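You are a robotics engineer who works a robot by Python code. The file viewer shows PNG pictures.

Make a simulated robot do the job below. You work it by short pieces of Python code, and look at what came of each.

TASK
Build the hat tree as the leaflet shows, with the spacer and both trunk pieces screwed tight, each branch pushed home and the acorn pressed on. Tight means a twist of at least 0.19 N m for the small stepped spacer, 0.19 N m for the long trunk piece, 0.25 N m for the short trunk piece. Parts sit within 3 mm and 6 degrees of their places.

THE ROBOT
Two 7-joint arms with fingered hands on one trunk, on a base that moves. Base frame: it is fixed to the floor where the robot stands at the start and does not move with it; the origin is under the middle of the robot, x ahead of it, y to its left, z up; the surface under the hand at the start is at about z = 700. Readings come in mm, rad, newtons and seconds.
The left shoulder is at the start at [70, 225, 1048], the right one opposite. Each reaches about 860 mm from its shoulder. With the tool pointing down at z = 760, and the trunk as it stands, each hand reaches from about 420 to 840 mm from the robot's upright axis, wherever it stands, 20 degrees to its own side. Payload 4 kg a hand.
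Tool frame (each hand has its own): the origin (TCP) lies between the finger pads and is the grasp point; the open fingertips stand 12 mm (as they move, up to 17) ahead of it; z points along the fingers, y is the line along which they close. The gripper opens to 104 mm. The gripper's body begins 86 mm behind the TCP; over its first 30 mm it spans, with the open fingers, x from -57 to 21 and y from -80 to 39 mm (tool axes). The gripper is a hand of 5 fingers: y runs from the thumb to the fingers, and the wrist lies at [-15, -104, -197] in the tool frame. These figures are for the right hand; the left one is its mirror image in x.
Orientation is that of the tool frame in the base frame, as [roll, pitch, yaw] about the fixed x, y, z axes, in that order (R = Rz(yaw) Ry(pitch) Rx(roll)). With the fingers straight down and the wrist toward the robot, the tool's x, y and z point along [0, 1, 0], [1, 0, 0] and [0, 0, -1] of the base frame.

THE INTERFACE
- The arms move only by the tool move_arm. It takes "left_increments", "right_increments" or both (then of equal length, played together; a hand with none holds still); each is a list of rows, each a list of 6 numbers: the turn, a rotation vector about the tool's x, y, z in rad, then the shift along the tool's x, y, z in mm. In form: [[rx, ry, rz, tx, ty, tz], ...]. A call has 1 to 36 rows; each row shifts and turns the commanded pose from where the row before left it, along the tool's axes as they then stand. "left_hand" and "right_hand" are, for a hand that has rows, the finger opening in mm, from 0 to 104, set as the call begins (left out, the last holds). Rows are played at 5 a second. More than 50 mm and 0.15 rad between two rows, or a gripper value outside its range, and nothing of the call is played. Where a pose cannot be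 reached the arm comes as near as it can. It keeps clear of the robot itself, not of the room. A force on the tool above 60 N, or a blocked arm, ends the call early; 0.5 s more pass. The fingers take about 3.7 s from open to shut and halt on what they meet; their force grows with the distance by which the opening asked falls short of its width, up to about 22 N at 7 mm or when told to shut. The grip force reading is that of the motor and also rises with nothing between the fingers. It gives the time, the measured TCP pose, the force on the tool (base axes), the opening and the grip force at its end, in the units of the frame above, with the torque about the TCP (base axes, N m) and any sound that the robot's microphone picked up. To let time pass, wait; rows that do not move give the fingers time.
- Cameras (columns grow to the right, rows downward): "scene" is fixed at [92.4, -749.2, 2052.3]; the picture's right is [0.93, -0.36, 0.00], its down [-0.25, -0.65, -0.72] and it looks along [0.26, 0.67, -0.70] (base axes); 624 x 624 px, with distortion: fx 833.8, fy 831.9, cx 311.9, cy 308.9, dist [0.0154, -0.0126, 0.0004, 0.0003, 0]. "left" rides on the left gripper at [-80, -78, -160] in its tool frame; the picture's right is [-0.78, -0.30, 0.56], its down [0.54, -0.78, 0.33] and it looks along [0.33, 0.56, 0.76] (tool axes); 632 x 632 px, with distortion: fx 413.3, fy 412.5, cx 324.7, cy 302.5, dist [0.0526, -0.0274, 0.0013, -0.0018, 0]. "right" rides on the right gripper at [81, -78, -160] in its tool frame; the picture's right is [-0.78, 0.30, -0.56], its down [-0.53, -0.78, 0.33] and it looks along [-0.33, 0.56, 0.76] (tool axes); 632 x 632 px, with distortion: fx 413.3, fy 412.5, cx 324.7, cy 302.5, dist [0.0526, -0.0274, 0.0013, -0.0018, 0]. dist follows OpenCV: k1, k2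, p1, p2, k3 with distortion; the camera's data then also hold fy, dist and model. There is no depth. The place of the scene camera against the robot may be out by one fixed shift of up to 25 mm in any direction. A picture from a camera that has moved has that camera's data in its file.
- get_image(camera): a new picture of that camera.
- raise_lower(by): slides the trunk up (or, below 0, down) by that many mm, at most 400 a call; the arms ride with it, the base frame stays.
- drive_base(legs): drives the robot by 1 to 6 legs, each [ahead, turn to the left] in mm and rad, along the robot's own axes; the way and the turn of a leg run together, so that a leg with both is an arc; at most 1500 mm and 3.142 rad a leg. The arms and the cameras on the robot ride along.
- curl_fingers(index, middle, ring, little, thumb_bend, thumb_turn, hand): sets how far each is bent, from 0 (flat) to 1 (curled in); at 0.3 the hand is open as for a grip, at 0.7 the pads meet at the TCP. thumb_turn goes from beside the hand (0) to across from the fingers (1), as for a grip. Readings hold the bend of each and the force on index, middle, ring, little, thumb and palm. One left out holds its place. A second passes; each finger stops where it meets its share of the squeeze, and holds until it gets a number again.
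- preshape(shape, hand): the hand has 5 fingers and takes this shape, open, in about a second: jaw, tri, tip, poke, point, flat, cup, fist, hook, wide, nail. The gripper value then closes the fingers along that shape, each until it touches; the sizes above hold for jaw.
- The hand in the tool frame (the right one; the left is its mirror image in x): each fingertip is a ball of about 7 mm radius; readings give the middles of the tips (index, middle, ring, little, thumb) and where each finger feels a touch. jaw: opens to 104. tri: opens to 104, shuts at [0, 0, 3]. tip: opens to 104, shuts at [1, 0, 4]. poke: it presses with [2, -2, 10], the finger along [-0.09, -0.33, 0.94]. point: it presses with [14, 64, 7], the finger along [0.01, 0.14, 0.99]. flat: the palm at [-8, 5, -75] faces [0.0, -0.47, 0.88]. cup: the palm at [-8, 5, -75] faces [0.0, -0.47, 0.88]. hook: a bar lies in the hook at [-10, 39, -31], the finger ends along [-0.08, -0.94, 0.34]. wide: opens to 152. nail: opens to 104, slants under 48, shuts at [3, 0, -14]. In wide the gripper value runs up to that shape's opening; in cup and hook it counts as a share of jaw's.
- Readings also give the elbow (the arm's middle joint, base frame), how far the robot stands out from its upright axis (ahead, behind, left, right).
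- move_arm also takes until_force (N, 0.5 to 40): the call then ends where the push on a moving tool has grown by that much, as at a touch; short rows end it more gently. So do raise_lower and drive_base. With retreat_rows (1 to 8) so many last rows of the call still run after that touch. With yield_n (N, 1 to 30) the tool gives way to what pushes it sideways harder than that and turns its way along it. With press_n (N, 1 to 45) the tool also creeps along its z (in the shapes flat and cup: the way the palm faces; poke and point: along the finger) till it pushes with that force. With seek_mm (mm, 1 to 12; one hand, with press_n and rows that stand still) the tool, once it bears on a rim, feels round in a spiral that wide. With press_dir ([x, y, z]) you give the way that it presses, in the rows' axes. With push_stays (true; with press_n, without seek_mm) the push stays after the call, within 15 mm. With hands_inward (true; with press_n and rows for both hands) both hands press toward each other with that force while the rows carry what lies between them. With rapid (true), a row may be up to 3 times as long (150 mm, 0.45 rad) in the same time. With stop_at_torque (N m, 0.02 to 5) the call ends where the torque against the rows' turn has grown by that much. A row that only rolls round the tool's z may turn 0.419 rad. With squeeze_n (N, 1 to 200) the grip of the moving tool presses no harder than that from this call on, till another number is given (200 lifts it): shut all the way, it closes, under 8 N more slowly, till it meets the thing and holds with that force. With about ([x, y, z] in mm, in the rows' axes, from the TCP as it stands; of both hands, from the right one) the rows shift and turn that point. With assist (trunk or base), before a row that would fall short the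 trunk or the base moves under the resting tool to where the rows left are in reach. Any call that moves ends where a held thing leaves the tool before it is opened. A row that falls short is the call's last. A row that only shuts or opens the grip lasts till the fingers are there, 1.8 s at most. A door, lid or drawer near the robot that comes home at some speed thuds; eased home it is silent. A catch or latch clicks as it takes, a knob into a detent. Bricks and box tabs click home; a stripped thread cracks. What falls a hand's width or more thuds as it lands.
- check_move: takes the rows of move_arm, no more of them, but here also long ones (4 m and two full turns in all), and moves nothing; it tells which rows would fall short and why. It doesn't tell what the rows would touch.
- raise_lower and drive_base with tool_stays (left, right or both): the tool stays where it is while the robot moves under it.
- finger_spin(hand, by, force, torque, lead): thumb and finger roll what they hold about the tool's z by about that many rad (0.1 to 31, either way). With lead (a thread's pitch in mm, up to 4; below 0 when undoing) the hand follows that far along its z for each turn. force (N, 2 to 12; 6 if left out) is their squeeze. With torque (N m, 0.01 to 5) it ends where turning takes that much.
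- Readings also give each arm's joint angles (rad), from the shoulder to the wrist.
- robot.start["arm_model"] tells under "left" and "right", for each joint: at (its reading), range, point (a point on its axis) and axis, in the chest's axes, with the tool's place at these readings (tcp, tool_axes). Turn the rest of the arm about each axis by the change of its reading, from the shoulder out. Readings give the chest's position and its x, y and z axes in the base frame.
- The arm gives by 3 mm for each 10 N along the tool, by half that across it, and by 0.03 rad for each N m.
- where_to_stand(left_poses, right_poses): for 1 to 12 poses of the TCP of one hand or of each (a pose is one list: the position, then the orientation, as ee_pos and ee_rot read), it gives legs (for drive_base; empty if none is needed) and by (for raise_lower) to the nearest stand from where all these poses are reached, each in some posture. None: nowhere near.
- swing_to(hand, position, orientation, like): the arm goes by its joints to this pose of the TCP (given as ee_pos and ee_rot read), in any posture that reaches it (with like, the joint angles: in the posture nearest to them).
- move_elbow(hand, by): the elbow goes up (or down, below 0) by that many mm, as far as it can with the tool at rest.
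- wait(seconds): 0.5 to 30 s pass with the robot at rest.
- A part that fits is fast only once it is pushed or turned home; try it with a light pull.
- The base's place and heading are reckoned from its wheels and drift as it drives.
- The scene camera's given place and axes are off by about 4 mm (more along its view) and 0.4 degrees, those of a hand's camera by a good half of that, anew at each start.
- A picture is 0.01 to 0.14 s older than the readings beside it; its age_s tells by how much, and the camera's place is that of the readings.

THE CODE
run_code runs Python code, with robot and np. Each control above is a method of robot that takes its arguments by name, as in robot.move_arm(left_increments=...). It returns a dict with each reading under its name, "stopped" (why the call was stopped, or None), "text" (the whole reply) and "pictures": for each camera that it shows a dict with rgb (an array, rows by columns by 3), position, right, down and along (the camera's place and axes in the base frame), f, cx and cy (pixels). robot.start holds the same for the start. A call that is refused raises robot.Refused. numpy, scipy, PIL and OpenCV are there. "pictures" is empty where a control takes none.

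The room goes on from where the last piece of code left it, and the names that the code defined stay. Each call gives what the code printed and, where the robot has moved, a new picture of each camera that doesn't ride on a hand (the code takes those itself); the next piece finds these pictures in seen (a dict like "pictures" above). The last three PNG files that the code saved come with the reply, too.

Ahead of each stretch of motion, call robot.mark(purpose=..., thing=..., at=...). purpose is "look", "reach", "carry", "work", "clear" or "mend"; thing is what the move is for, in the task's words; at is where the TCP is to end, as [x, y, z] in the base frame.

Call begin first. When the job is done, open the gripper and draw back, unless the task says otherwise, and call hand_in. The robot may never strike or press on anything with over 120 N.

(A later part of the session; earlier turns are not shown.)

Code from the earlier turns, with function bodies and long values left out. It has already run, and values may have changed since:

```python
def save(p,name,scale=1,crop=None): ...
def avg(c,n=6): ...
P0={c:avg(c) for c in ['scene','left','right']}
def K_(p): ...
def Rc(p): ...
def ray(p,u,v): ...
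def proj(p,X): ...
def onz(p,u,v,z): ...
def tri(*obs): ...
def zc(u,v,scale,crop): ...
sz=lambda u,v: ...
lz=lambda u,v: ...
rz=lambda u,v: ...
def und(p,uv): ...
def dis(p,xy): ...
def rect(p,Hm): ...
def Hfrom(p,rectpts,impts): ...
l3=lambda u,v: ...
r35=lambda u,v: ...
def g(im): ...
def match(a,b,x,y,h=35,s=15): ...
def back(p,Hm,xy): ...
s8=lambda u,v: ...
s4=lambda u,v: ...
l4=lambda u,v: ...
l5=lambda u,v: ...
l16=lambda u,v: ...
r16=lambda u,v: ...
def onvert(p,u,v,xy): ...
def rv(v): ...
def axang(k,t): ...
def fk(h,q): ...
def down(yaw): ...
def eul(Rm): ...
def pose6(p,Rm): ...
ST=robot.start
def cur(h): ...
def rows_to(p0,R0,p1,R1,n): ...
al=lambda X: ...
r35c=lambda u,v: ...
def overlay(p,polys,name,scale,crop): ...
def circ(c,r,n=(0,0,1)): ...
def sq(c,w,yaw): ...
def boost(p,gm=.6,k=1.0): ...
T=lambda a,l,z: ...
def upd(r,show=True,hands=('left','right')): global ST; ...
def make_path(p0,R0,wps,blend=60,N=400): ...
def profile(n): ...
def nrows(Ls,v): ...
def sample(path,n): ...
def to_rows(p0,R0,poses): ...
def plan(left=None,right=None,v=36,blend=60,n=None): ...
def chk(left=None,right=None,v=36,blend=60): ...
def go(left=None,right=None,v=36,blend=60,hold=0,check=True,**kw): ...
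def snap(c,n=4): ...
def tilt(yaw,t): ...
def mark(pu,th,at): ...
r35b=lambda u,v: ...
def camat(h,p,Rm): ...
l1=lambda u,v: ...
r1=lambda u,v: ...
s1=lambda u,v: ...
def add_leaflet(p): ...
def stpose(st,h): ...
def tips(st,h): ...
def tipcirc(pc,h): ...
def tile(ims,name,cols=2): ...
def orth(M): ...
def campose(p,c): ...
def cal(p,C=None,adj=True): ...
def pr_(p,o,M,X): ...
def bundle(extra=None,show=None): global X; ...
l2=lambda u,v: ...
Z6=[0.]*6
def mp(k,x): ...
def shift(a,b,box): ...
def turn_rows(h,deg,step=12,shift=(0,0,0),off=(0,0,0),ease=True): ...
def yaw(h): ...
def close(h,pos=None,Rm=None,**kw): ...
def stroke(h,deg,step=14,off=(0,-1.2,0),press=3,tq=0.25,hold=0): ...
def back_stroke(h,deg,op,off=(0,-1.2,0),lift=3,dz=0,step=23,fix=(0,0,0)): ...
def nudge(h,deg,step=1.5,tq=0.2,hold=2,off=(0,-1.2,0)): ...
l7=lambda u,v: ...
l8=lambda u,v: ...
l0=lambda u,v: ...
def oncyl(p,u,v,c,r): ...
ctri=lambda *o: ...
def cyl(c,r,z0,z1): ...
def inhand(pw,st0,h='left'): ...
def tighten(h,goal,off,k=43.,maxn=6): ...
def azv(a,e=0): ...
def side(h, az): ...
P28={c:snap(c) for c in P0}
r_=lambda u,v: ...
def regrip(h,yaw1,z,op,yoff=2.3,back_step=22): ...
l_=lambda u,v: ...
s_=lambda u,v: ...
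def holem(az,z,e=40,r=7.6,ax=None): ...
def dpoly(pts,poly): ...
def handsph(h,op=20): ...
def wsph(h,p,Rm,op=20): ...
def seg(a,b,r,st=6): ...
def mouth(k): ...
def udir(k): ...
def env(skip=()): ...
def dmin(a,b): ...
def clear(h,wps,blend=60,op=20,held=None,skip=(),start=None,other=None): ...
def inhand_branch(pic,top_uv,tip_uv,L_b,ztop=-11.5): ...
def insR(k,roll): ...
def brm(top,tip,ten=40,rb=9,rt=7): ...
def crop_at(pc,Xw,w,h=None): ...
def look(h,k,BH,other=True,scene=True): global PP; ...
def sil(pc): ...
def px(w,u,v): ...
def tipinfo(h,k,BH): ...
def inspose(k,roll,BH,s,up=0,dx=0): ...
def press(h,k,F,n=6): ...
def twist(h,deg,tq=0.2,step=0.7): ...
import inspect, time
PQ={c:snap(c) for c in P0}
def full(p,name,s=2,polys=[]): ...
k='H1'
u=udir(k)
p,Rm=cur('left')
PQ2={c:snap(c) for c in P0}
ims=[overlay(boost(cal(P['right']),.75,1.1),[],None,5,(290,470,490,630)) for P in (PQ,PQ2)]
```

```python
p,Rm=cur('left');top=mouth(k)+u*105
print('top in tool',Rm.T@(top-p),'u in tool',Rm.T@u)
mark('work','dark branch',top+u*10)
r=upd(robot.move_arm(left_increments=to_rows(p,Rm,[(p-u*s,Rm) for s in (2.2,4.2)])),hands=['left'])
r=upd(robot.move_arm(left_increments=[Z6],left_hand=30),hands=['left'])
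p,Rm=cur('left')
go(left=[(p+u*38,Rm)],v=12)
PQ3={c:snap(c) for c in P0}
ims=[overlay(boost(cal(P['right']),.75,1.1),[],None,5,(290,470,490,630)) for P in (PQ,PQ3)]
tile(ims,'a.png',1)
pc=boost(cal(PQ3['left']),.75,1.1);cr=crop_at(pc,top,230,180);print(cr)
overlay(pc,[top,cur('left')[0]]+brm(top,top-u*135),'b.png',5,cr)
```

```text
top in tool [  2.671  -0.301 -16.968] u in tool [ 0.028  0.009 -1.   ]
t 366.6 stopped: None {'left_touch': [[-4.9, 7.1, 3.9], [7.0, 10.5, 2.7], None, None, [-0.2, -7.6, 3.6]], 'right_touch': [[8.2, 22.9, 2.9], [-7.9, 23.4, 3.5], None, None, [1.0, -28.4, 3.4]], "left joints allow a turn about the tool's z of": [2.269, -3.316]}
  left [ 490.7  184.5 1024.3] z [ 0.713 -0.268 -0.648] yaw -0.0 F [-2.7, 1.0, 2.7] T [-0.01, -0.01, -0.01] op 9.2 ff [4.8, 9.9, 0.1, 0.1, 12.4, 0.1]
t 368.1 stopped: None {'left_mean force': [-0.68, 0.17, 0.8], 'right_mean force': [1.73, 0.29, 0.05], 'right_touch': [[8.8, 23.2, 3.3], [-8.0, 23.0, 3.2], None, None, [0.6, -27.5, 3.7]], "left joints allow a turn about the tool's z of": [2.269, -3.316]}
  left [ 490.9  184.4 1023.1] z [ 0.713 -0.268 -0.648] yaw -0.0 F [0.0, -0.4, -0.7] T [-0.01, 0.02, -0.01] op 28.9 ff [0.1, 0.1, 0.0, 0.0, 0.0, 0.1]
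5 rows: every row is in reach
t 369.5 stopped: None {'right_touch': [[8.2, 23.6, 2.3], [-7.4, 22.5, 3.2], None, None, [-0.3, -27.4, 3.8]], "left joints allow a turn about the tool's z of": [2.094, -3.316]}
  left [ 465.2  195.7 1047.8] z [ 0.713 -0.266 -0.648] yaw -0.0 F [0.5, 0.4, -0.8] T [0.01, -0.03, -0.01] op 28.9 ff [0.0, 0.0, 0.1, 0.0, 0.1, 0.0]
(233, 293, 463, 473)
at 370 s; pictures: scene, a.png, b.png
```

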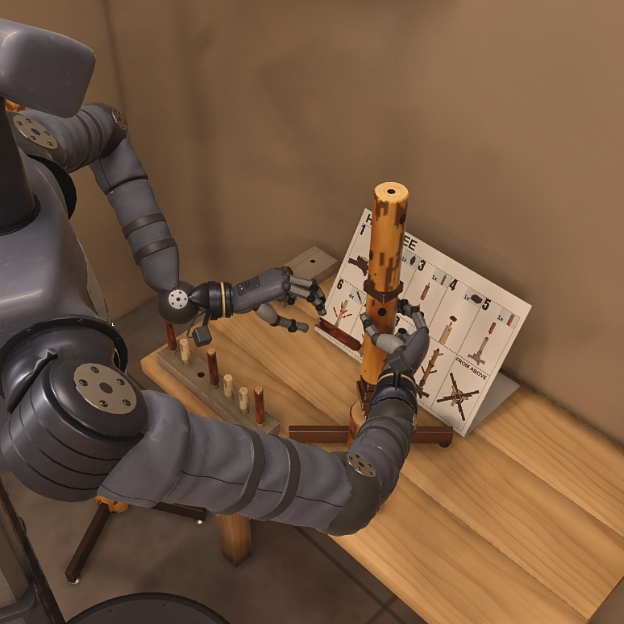

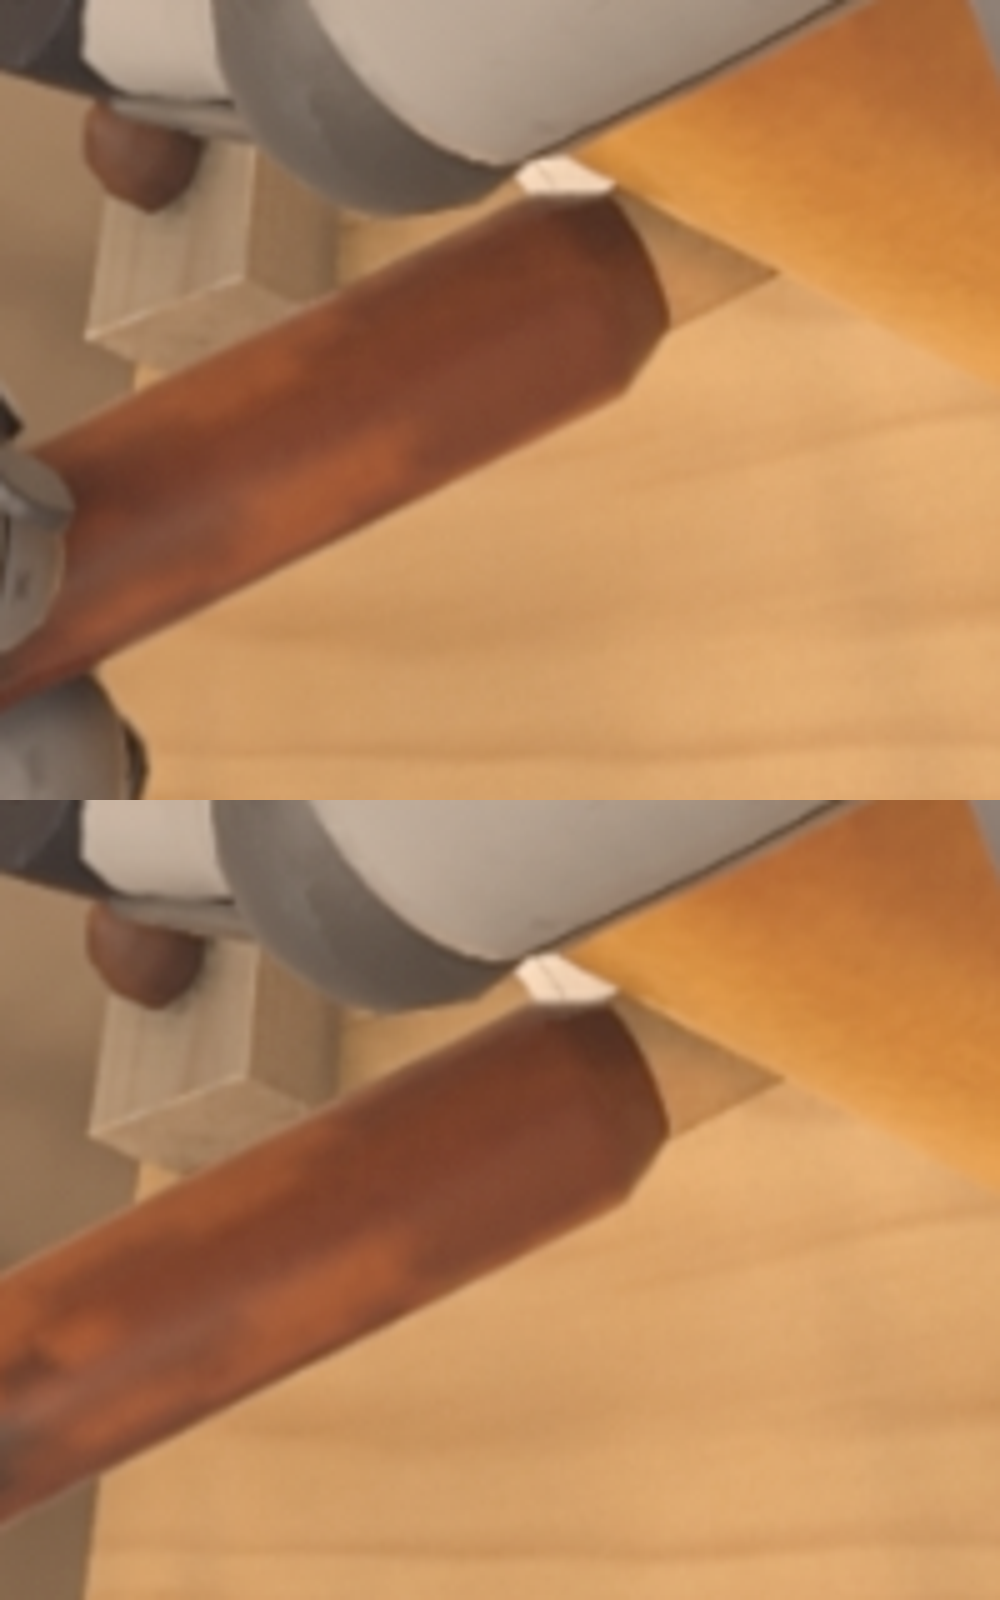

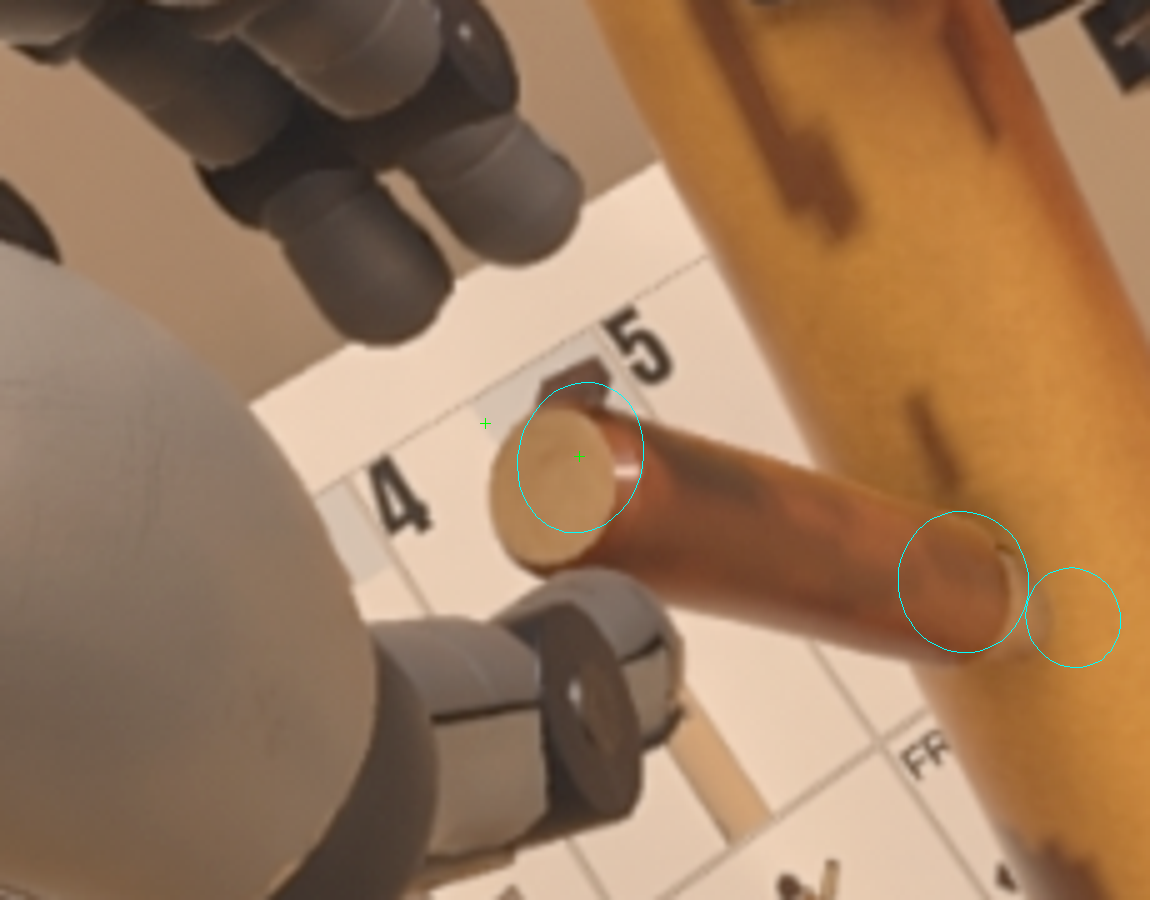

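```python
pc=boost(cal(PQ3['right']),.75,1.1);cr=crop_at(pc,top,160,120);print(cr)
a=overlay(pc,[top]+brm(top,top-u*135),None,6,cr)
pc=boost(cal(PQ3['scene']),.75,1.1);cr=crop_at(pc,top,80,60);print(cr)
b=overlay(pc,[top]+brm(top,top-u*135),None,12,cr)
tile([a,b],'a.png',1)
def onplane(pic,uu,vv,p0,n):
    o,d=ray(cal(pic),uu,vv);return o+d*((p0-o)@n)/(d@n)
p,Rm=cur('left')
for s in (103,105,107):
    q=onplane(PQ3['left'],343.2,390.0,mouth(k)+u*s,u);print(s,q,Rm.T@(q-p),insR(k,0).T@(q-top))
```

```text
(160, 512, 320, 632)
(277, 290, 357, 350)
103 [ 477.446  194.91  1034.949] [ 3.954 -1.278 17.276] [ 4.634 -1.636  2.   ]
105 [ 475.203  194.514 1035.787] [ 2.98  -2.165 15.238] [ 3.4   -2.242  0.   ]
107 [ 472.96   194.117 1036.626] [ 2.005 -3.053 13.2  ] [ 2.165 -2.847 -2.   ]
at 370 s; pictures: a.png
```

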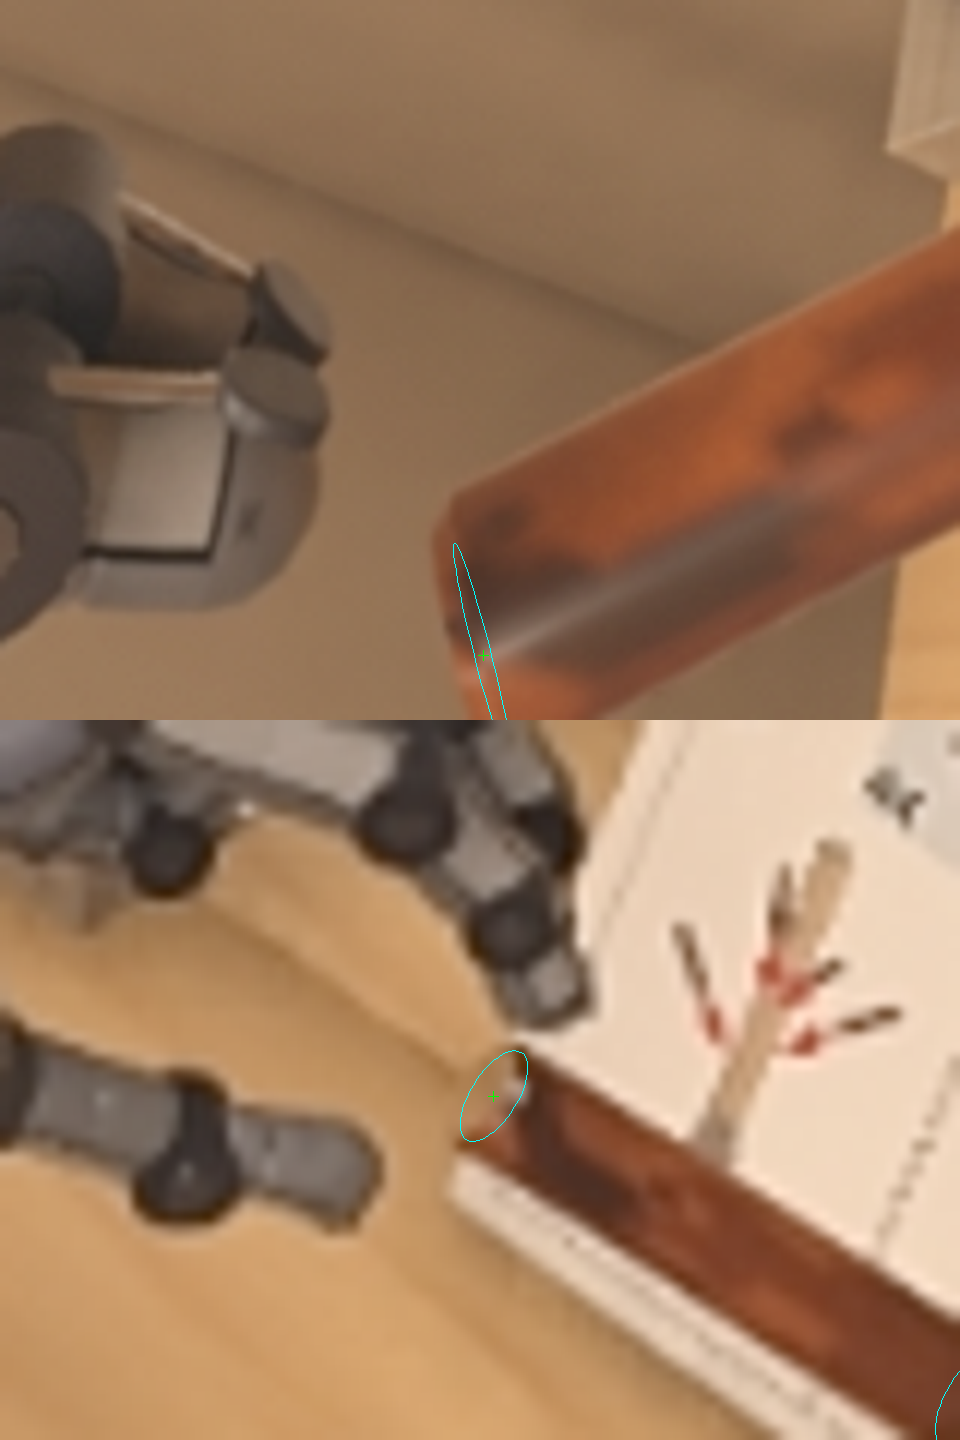

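```python
p,Rm=cur('left')
r=close('left',p+Rm@[1.8,-2.0,-1],Rm,squeeze_n=200)
print(ST['left_fingertips'])
p,Rm=cur('left')
r=upd(robot.move_arm(left_increments=to_rows(p,Rm,[(p-u*s,Rm) for s in (2,4,6,8,10)]),until_force=4),hands=['left','right'])
print(ST['left_fingertips'])
def sidecmp(Ps,name='a.png'):
    tile([overlay(boost(cal(P['right']),.75,1.1),[],None,4,(160,470,490,632)) for P in Ps],name,1)
PQ4={c:snap(c) for c in P0};sidecmp([PQ3,PQ4])
pc=boost(cal(PQ4['left']),.75,1.1);cr=crop_at(pc,top,230,180)
a=overlay(pc,[],None,4,cr)
pc=boost(cal(PQ4['scene']),.75,1.1);cr=crop_at(pc,top,80,60)
b=overlay(pc,[],None,11,cr);tile([a,b],'b.png',1)
```

```text
t 370.4 stopped: None {'right_touch': [[7.8, 22.9, 2.9], [-8.6, 22.5, 3.5], None, None, [1.1, -27.8, 3.9]], "left joints allow a turn about the tool's z of": [2.094, -3.316]}
  left [ 463.1  196.8 1047.4] z [ 0.713 -0.266 -0.648] yaw -0.0 F [-0.8, -0.5, 0.3] T [0.0, 0.02, 0.02] op 7.5 ff [0.1, 0.1, 0.1, 0.0, 0.0, 0.1]
[[-8.6, 11.1, 4.2], [8.4, 11.9, 3.5], [24.7, -6.5, -55.7], [37.8, -8.0, -61.5], [0.6, -12.4, 2.4]]
t 372.0 stopped: stopped in row 5 (left hand): the force on the tool changed by as much as was asked; the commanded pose now lies on the row's line, as far along as the tool got {'right_touch': [[8.3, 23.2, 3.0], [-8.5, 23.4, 3.3], None, None, [-0.2, -27.8, 4.1]], "left joints allow a turn about the tool's z of": [2.094, -3.316], 'stopped in row 5 (left hand)': "the force on the tool changed by as much as was asked; the commanded pose now lies on the row's line, as far along as the tool got"}
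  left [ 465.5  196.  1042. ] z [ 0.713 -0.266 -0.648] yaw -0.0 F [-1.3, 1.0, 0.3] T [0.0, -0.02, 0.03] op 0.0 ff [0.1, 0.0, 0.1, 0.0, 0.0, 0.0]
  right [ 575.6  149.2 1064.8] z [-0.122  0.992 -0.003] yaw 7.0 F [2.1, 0.5, -0.1] T [0.01, -0.02, 0.22] op 41.6 ff [12.2, 11.7, 0.0, 0.0, 22.2, 0.0]
[[-9.2, 4.4, 3.5], [8.8, 3.5, 3.3], [25.4, -6.8, -61.0], [36.8, -6.9, -66.8], [-0.6, -3.0, 1.8]]
at 372 s; pictures: scene, a.png, b.png
```

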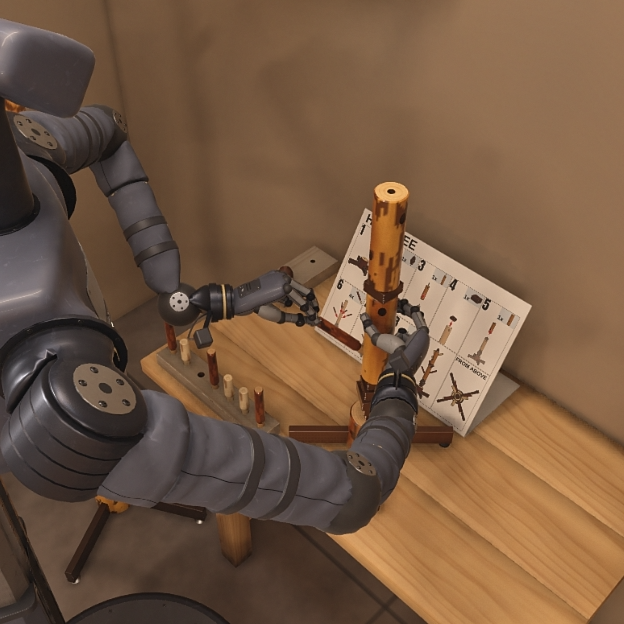

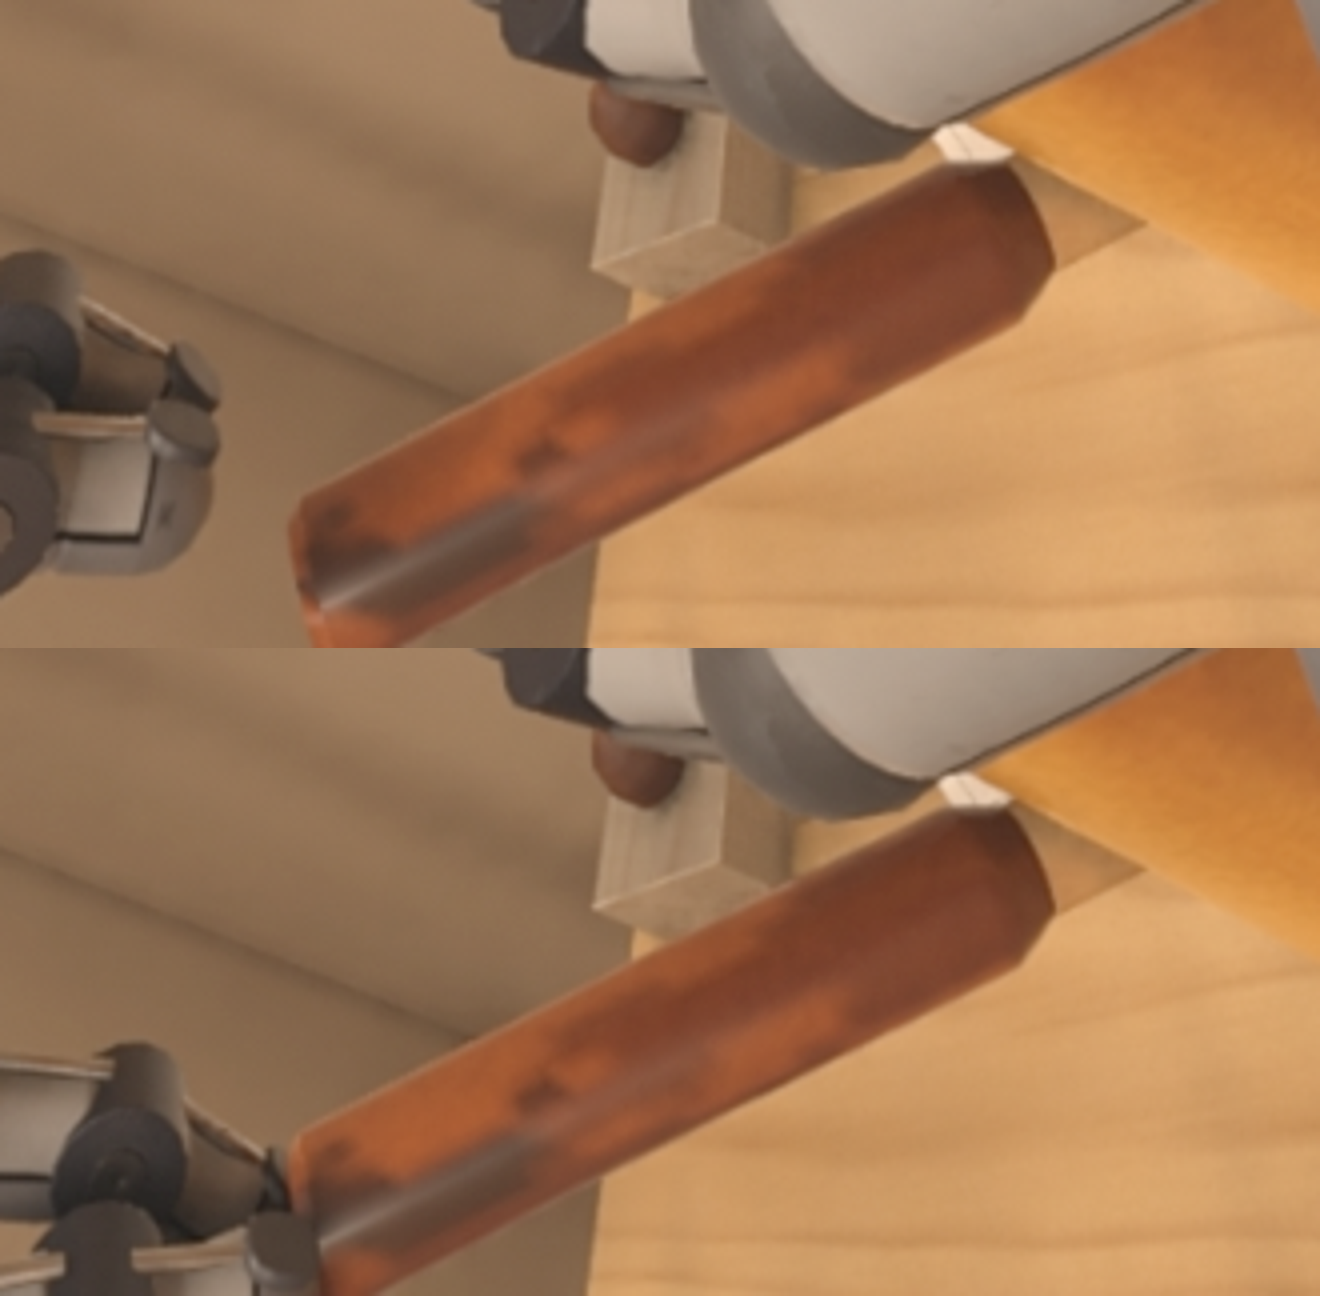

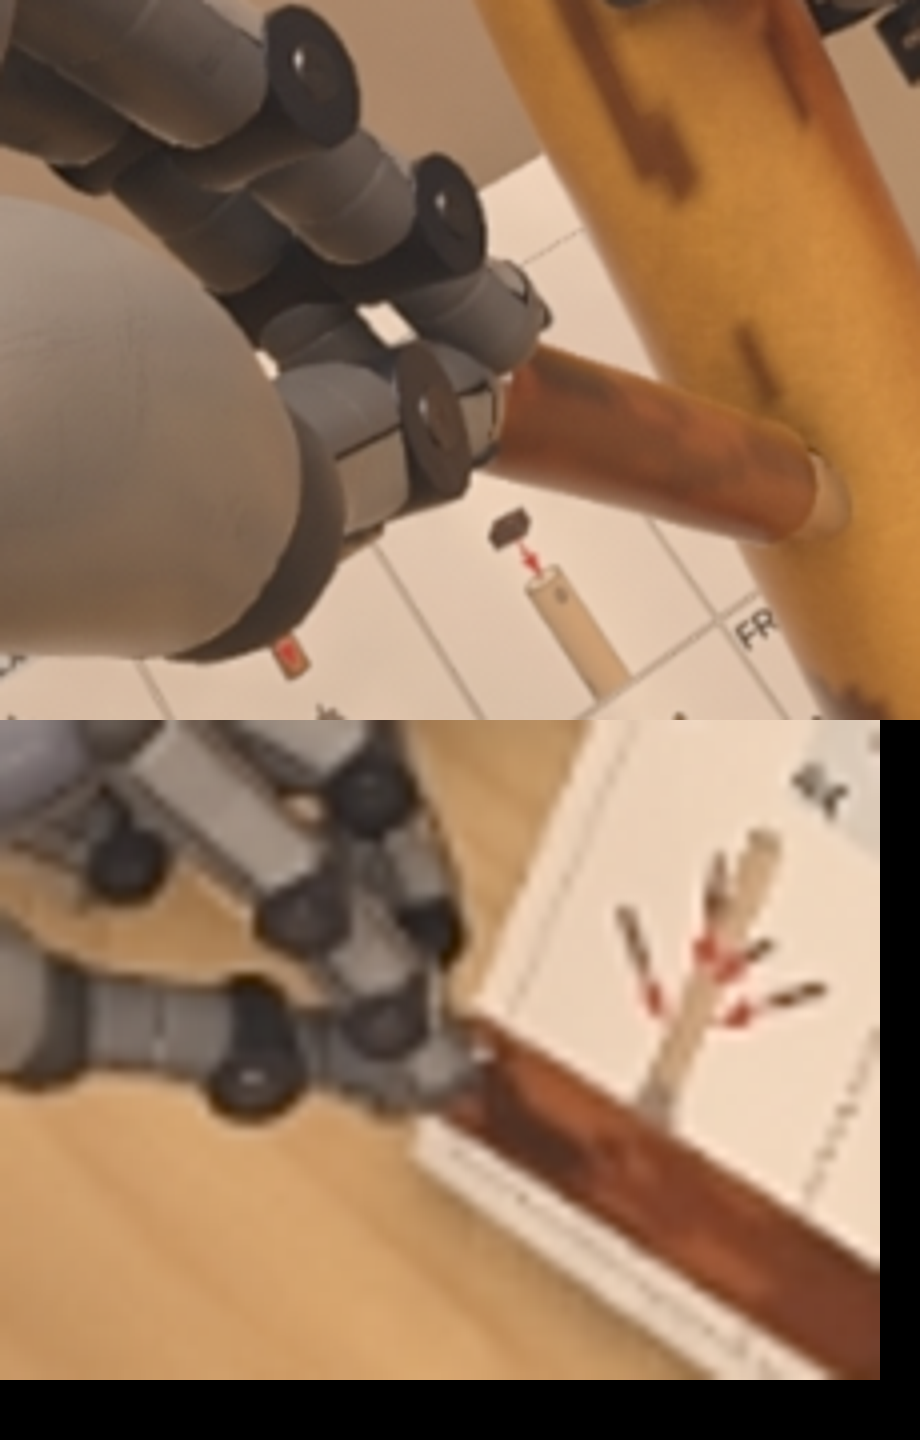

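```python
r=press('left',k,15,6)
print(ST['left_fingertips'],ST['left_mean force'],ST['right_mean force'],[x for x in r['text'].split('\n') if 'sound' in x or 'press' in x or 'heard' in x])
PQ5={c:snap(c) for c in P0};sidecmp([PQ4,PQ5])
print(shift(P28['scene'],PQ5['scene'],(376,305,391,319))[0])
pc=boost(cal(PQ5['left']),.75,1.1);cr=crop_at(pc,top,230,180)
a=overlay(pc,[],None,4,cr)
pc=boost(cal(PQ5['scene']),.75,1.1);cr=crop_at(pc,top,80,60)
b=overlay(pc,[],None,11,cr);tile([a,b],'b.png',1)
```

```text
t 373.5 stopped: None {'left_mean force': [-7.2, 3.14, 6.54], 'left_touch': [None, [5.2, -1.8, 6.6], None, None, None], 'right_mean force': [4.13, 0.59, -0.16], 'right_touch': [[8.7, 23.9, 3.1], [-7.5, 24.0, 2.7], None, None, [0.1, -26.1, 2.7]], "left joints allow a turn about the tool's z of": [2.094, -3.316]}
  left [ 467.7  195.8 1040.1] z [ 0.716 -0.267 -0.645] yaw -0.1 F [-9.5, 4.4, 8.2] T [-0.01, 0.01, -0.02] op 0.0 ff [0.0, 12.3, 0.0, 0.0, 0.1, 0.0]
  right [ 575.1  149.  1065.1] z [-0.122  0.992 -0.003] yaw 7.0 F [4.0, 0.3, 0.1] T [-0.01, 0.06, 0.17] op 41.5 ff [12.9, 13.0, 0.1, 0.0, 20.9, 0.1]
[[-9.2, 4.4, 3.5], [8.9, 2.6, 2.4], [25.3, -5.8, -59.5], [35.9, -7.4, -65.1], [0.0, -3.1, 3.0]] [-7.2, 3.14, 6.54] [4.13, 0.59, -0.16] []
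[-0.651  0.251]
at 374 s; pictures: scene, a.png, b.png
```

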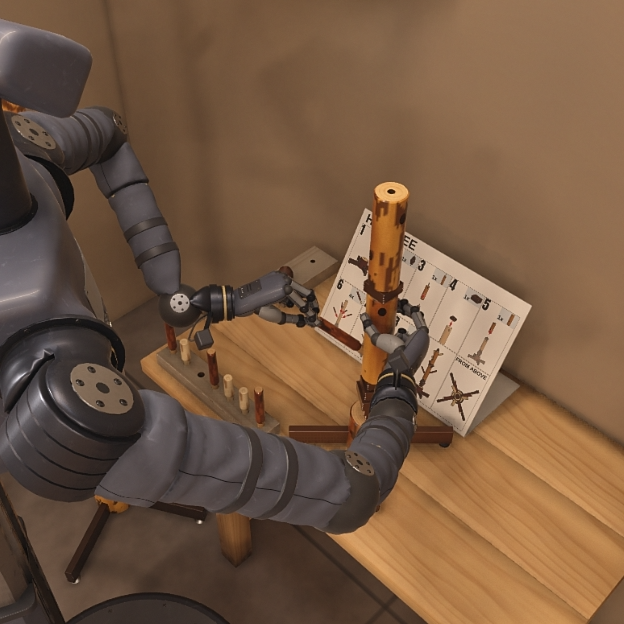

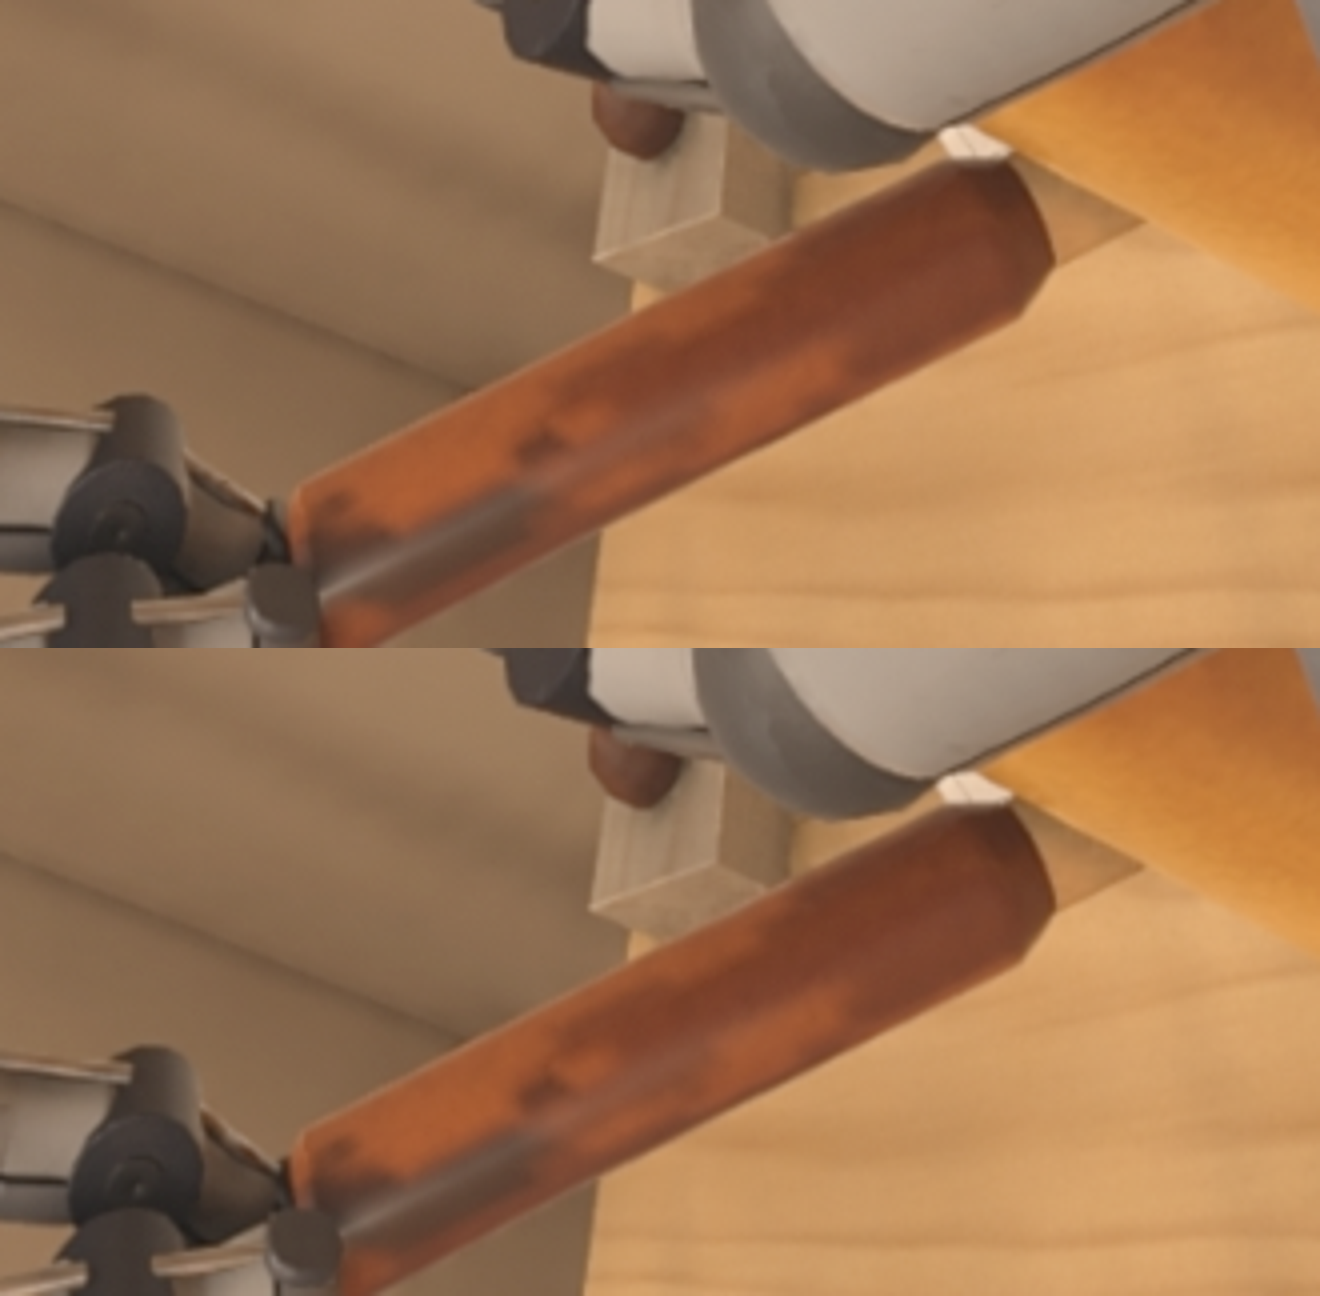

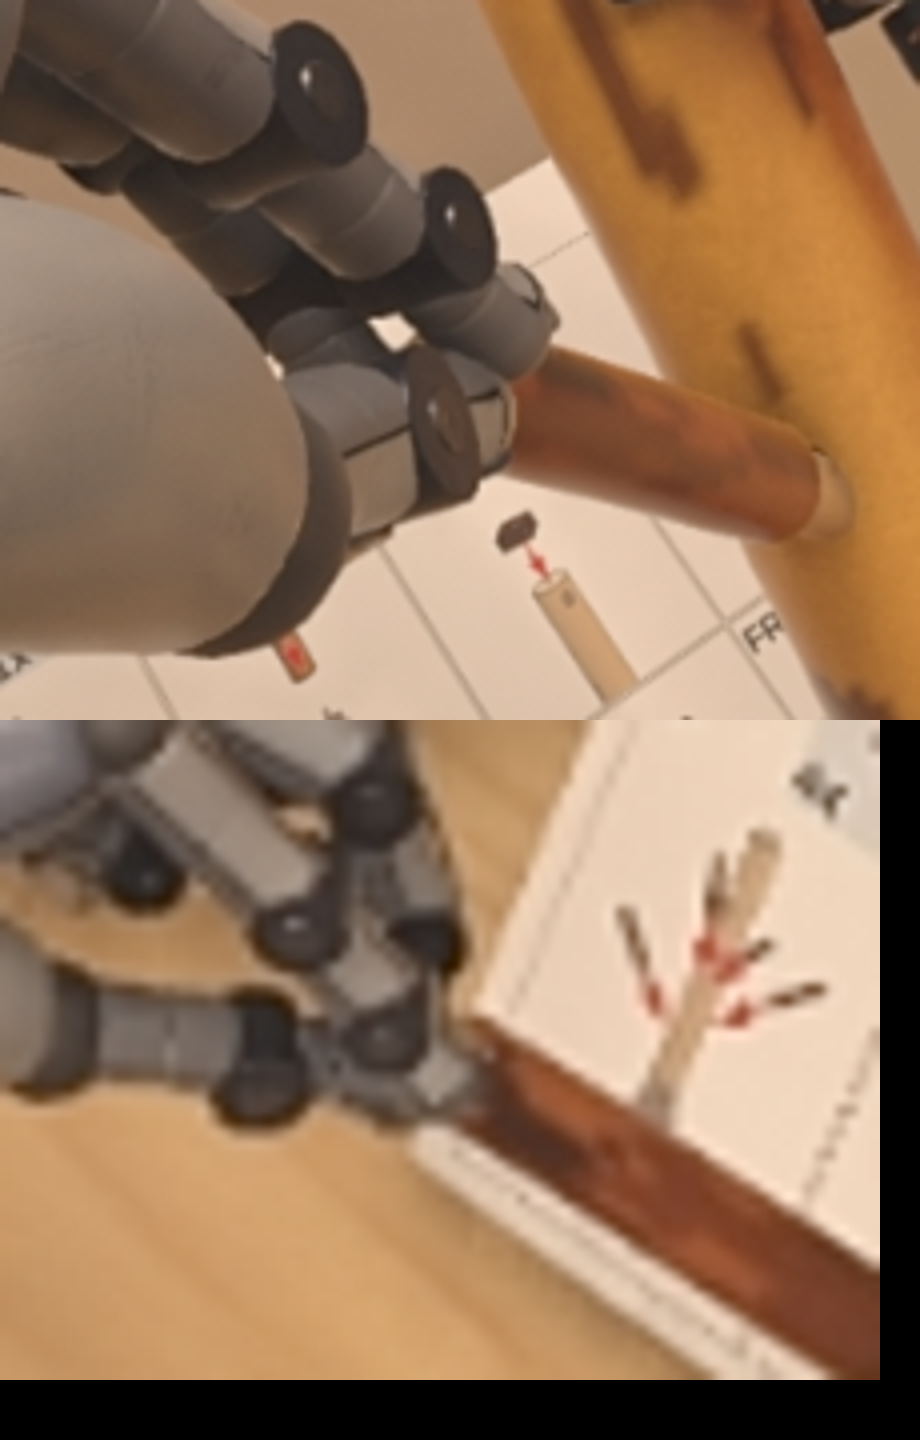

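```python
r=press('left',k,28,7)
print(ST['left_fingertips'],ST['left_mean force'],ST['right_mean force'],[x for x in r['text'].split('\n') if 'sound' in x or 'press' in x or 'heard' in x])
PQ6={c:snap(c) for c in P0};sidecmp([PQ5,PQ6])
print(shift(P28['scene'],PQ6['scene'],(376,305,391,319))[0])
pc=boost(cal(PQ6['left']),.75,1.1);cr=crop_at(pc,top,230,180)
a=overlay(pc,[],None,4,cr)
pc=boost(cal(PQ6['scene']),.75,1.1);cr=crop_at(pc,top,80,60)
b=overlay(pc,[],None,11,cr);tile([a,b],'b.png',1)
```

```text
t 375.4 stopped: None {'left_mean force': [-17.33, 6.63, 15.61], 'left_touch': [None, None, None, None, [-0.2, -0.4, 6.1]], 'right_mean force': [7.17, 0.91, -0.11], 'right_touch': [[7.6, 23.8, 3.4], [-8.0, 23.9, 3.0], None, None, [0.0, -26.9, 3.0]], "left joints allow a turn about the tool's z of": [2.094, -3.316]}
  left [ 467.4  194.6 1038.9] z [ 0.719 -0.269 -0.641] yaw 0.2 F [-21.2, 7.2, 18.7] T [0.02, -0.03, -0.03] op 0.0 ff [0.0, 0.1, 0.1, 0.0, 48.4, 0.0]
  right [ 574.2  149.  1065.5] z [-0.119  0.993 -0.004] yaw 6.8 F [7.4, 0.8, 0.3] T [0.0, 0.06, 0.15] op 41.7 ff [13.7, 13.7, 0.1, 0.0, 19.7, 0.0]
[[-11.3, 3.0, 3.6], [7.4, 1.6, 0.6], [25.0, -4.9, -63.8], [37.1, -6.2, -69.1], [-1.0, -0.4, 2.0]] [-17.33, 6.63, 15.61] [7.17, 0.91, -0.11] []
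[-0.586  0.28 ]
at 375 s; pictures: scene, a.png, b.png
```

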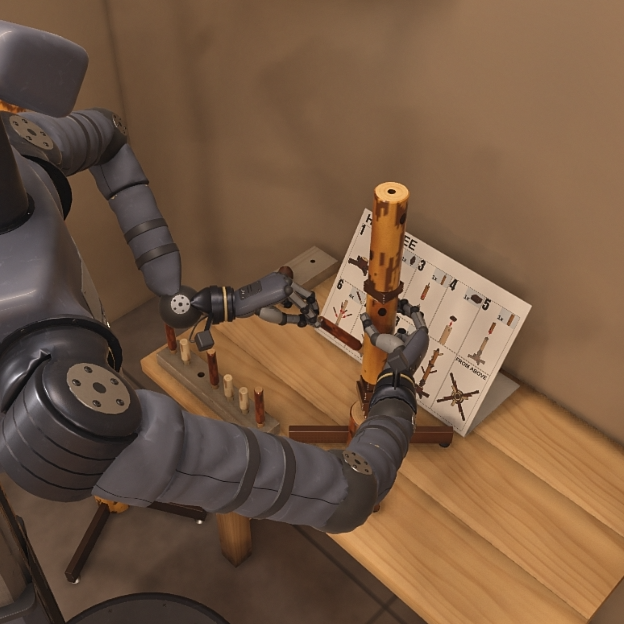

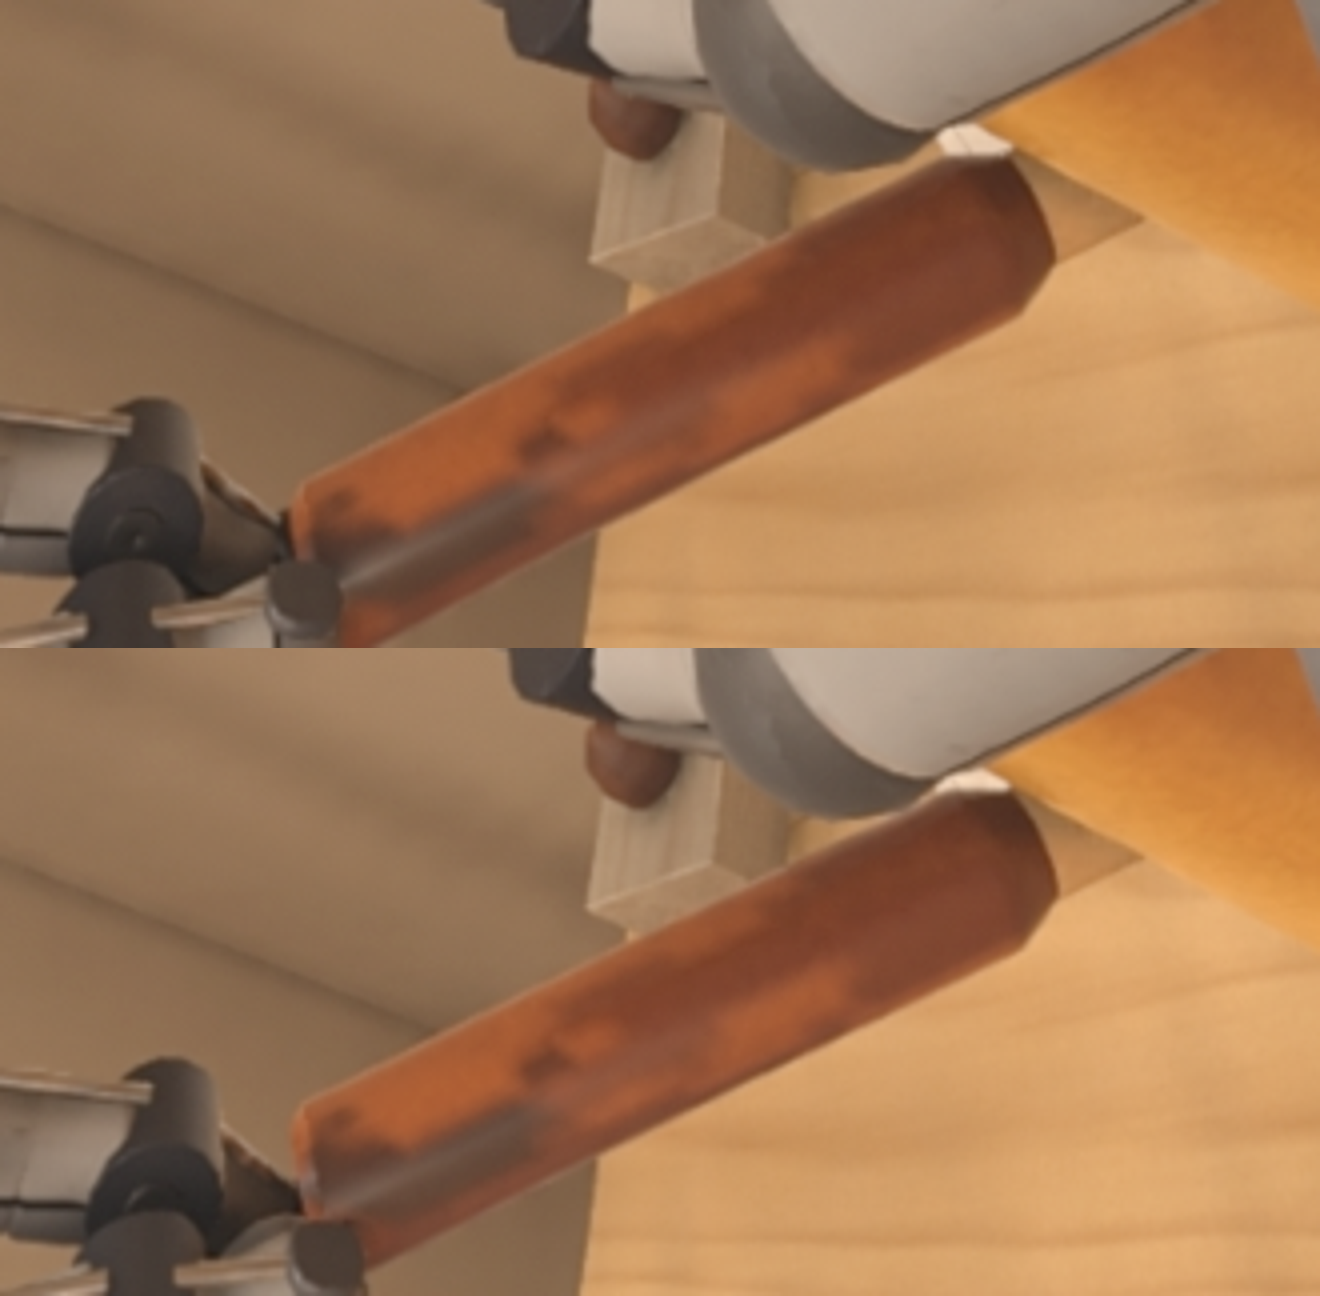

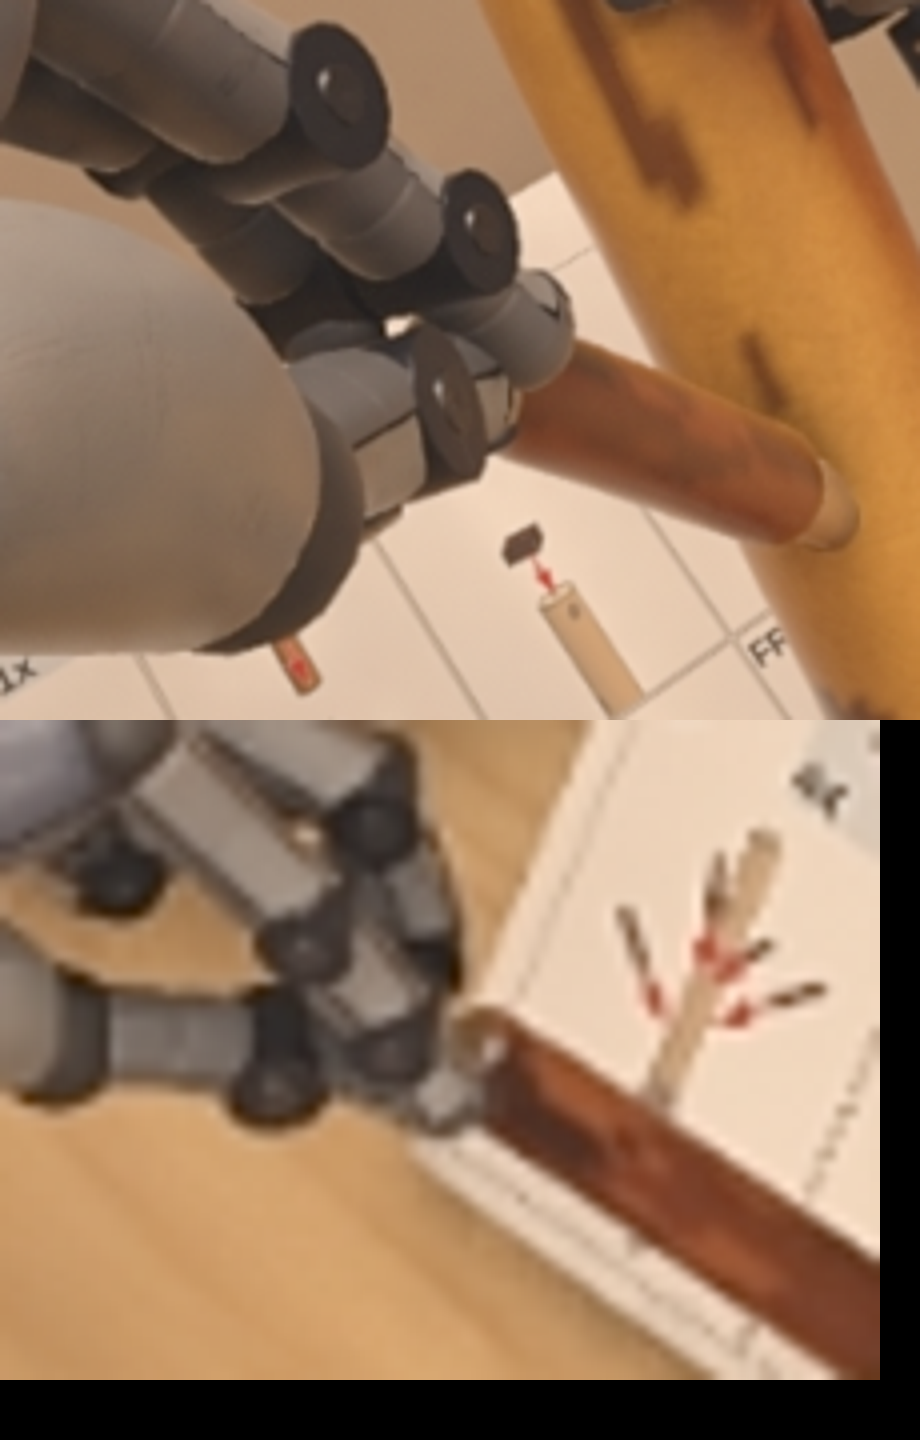

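```python
p,Rm=cur('left')
r=upd(robot.move_arm(left_increments=to_rows(p,Rm,[(p+u*s,Rm) for s in (4,9,13,15)])),hands=['left','right'])
PQ7={c:snap(c) for c in P0};sidecmp([PQ3,PQ7])
print(shift(P28['scene'],PQ7['scene'],(376,305,391,319))[0])
tile([overlay(boost(cal(P['scene']),.75,1.1),[],None,10,(300,305,375,360)) for P in (PQ3,PQ5,PQ6,PQ7)],'b.png',2)
```

```text
t 377.4 stopped: None {'right_touch': [[8.1, 24.1, 2.9], [-8.3, 24.2, 3.0], None, None, [0.0, -28.2, 3.0]], "left joints allow a turn about the tool's z of": [2.094, -3.316]}
  left [ 468.2  195.8 1041.1] z [ 0.715 -0.268 -0.646] yaw 0.0 F [-1.7, 0.1, 2.2] T [0.0, 0.0, 0.01] op 0.0 ff [0.0, 0.1, 0.0, 0.0, 0.0, 0.1]
  right [ 575.2  149.6 1064.5] z [-0.116  0.993 -0.001] yaw 6.6 F [-0.3, -0.5, 0.7] T [0.01, -0.01, -0.08] op 41.2 ff [11.3, 11.2, 0.1, 0.1, 22.3, 0.0]
[-1.282  0.071]
at 377 s; pictures: scene, a.png, b.png
```

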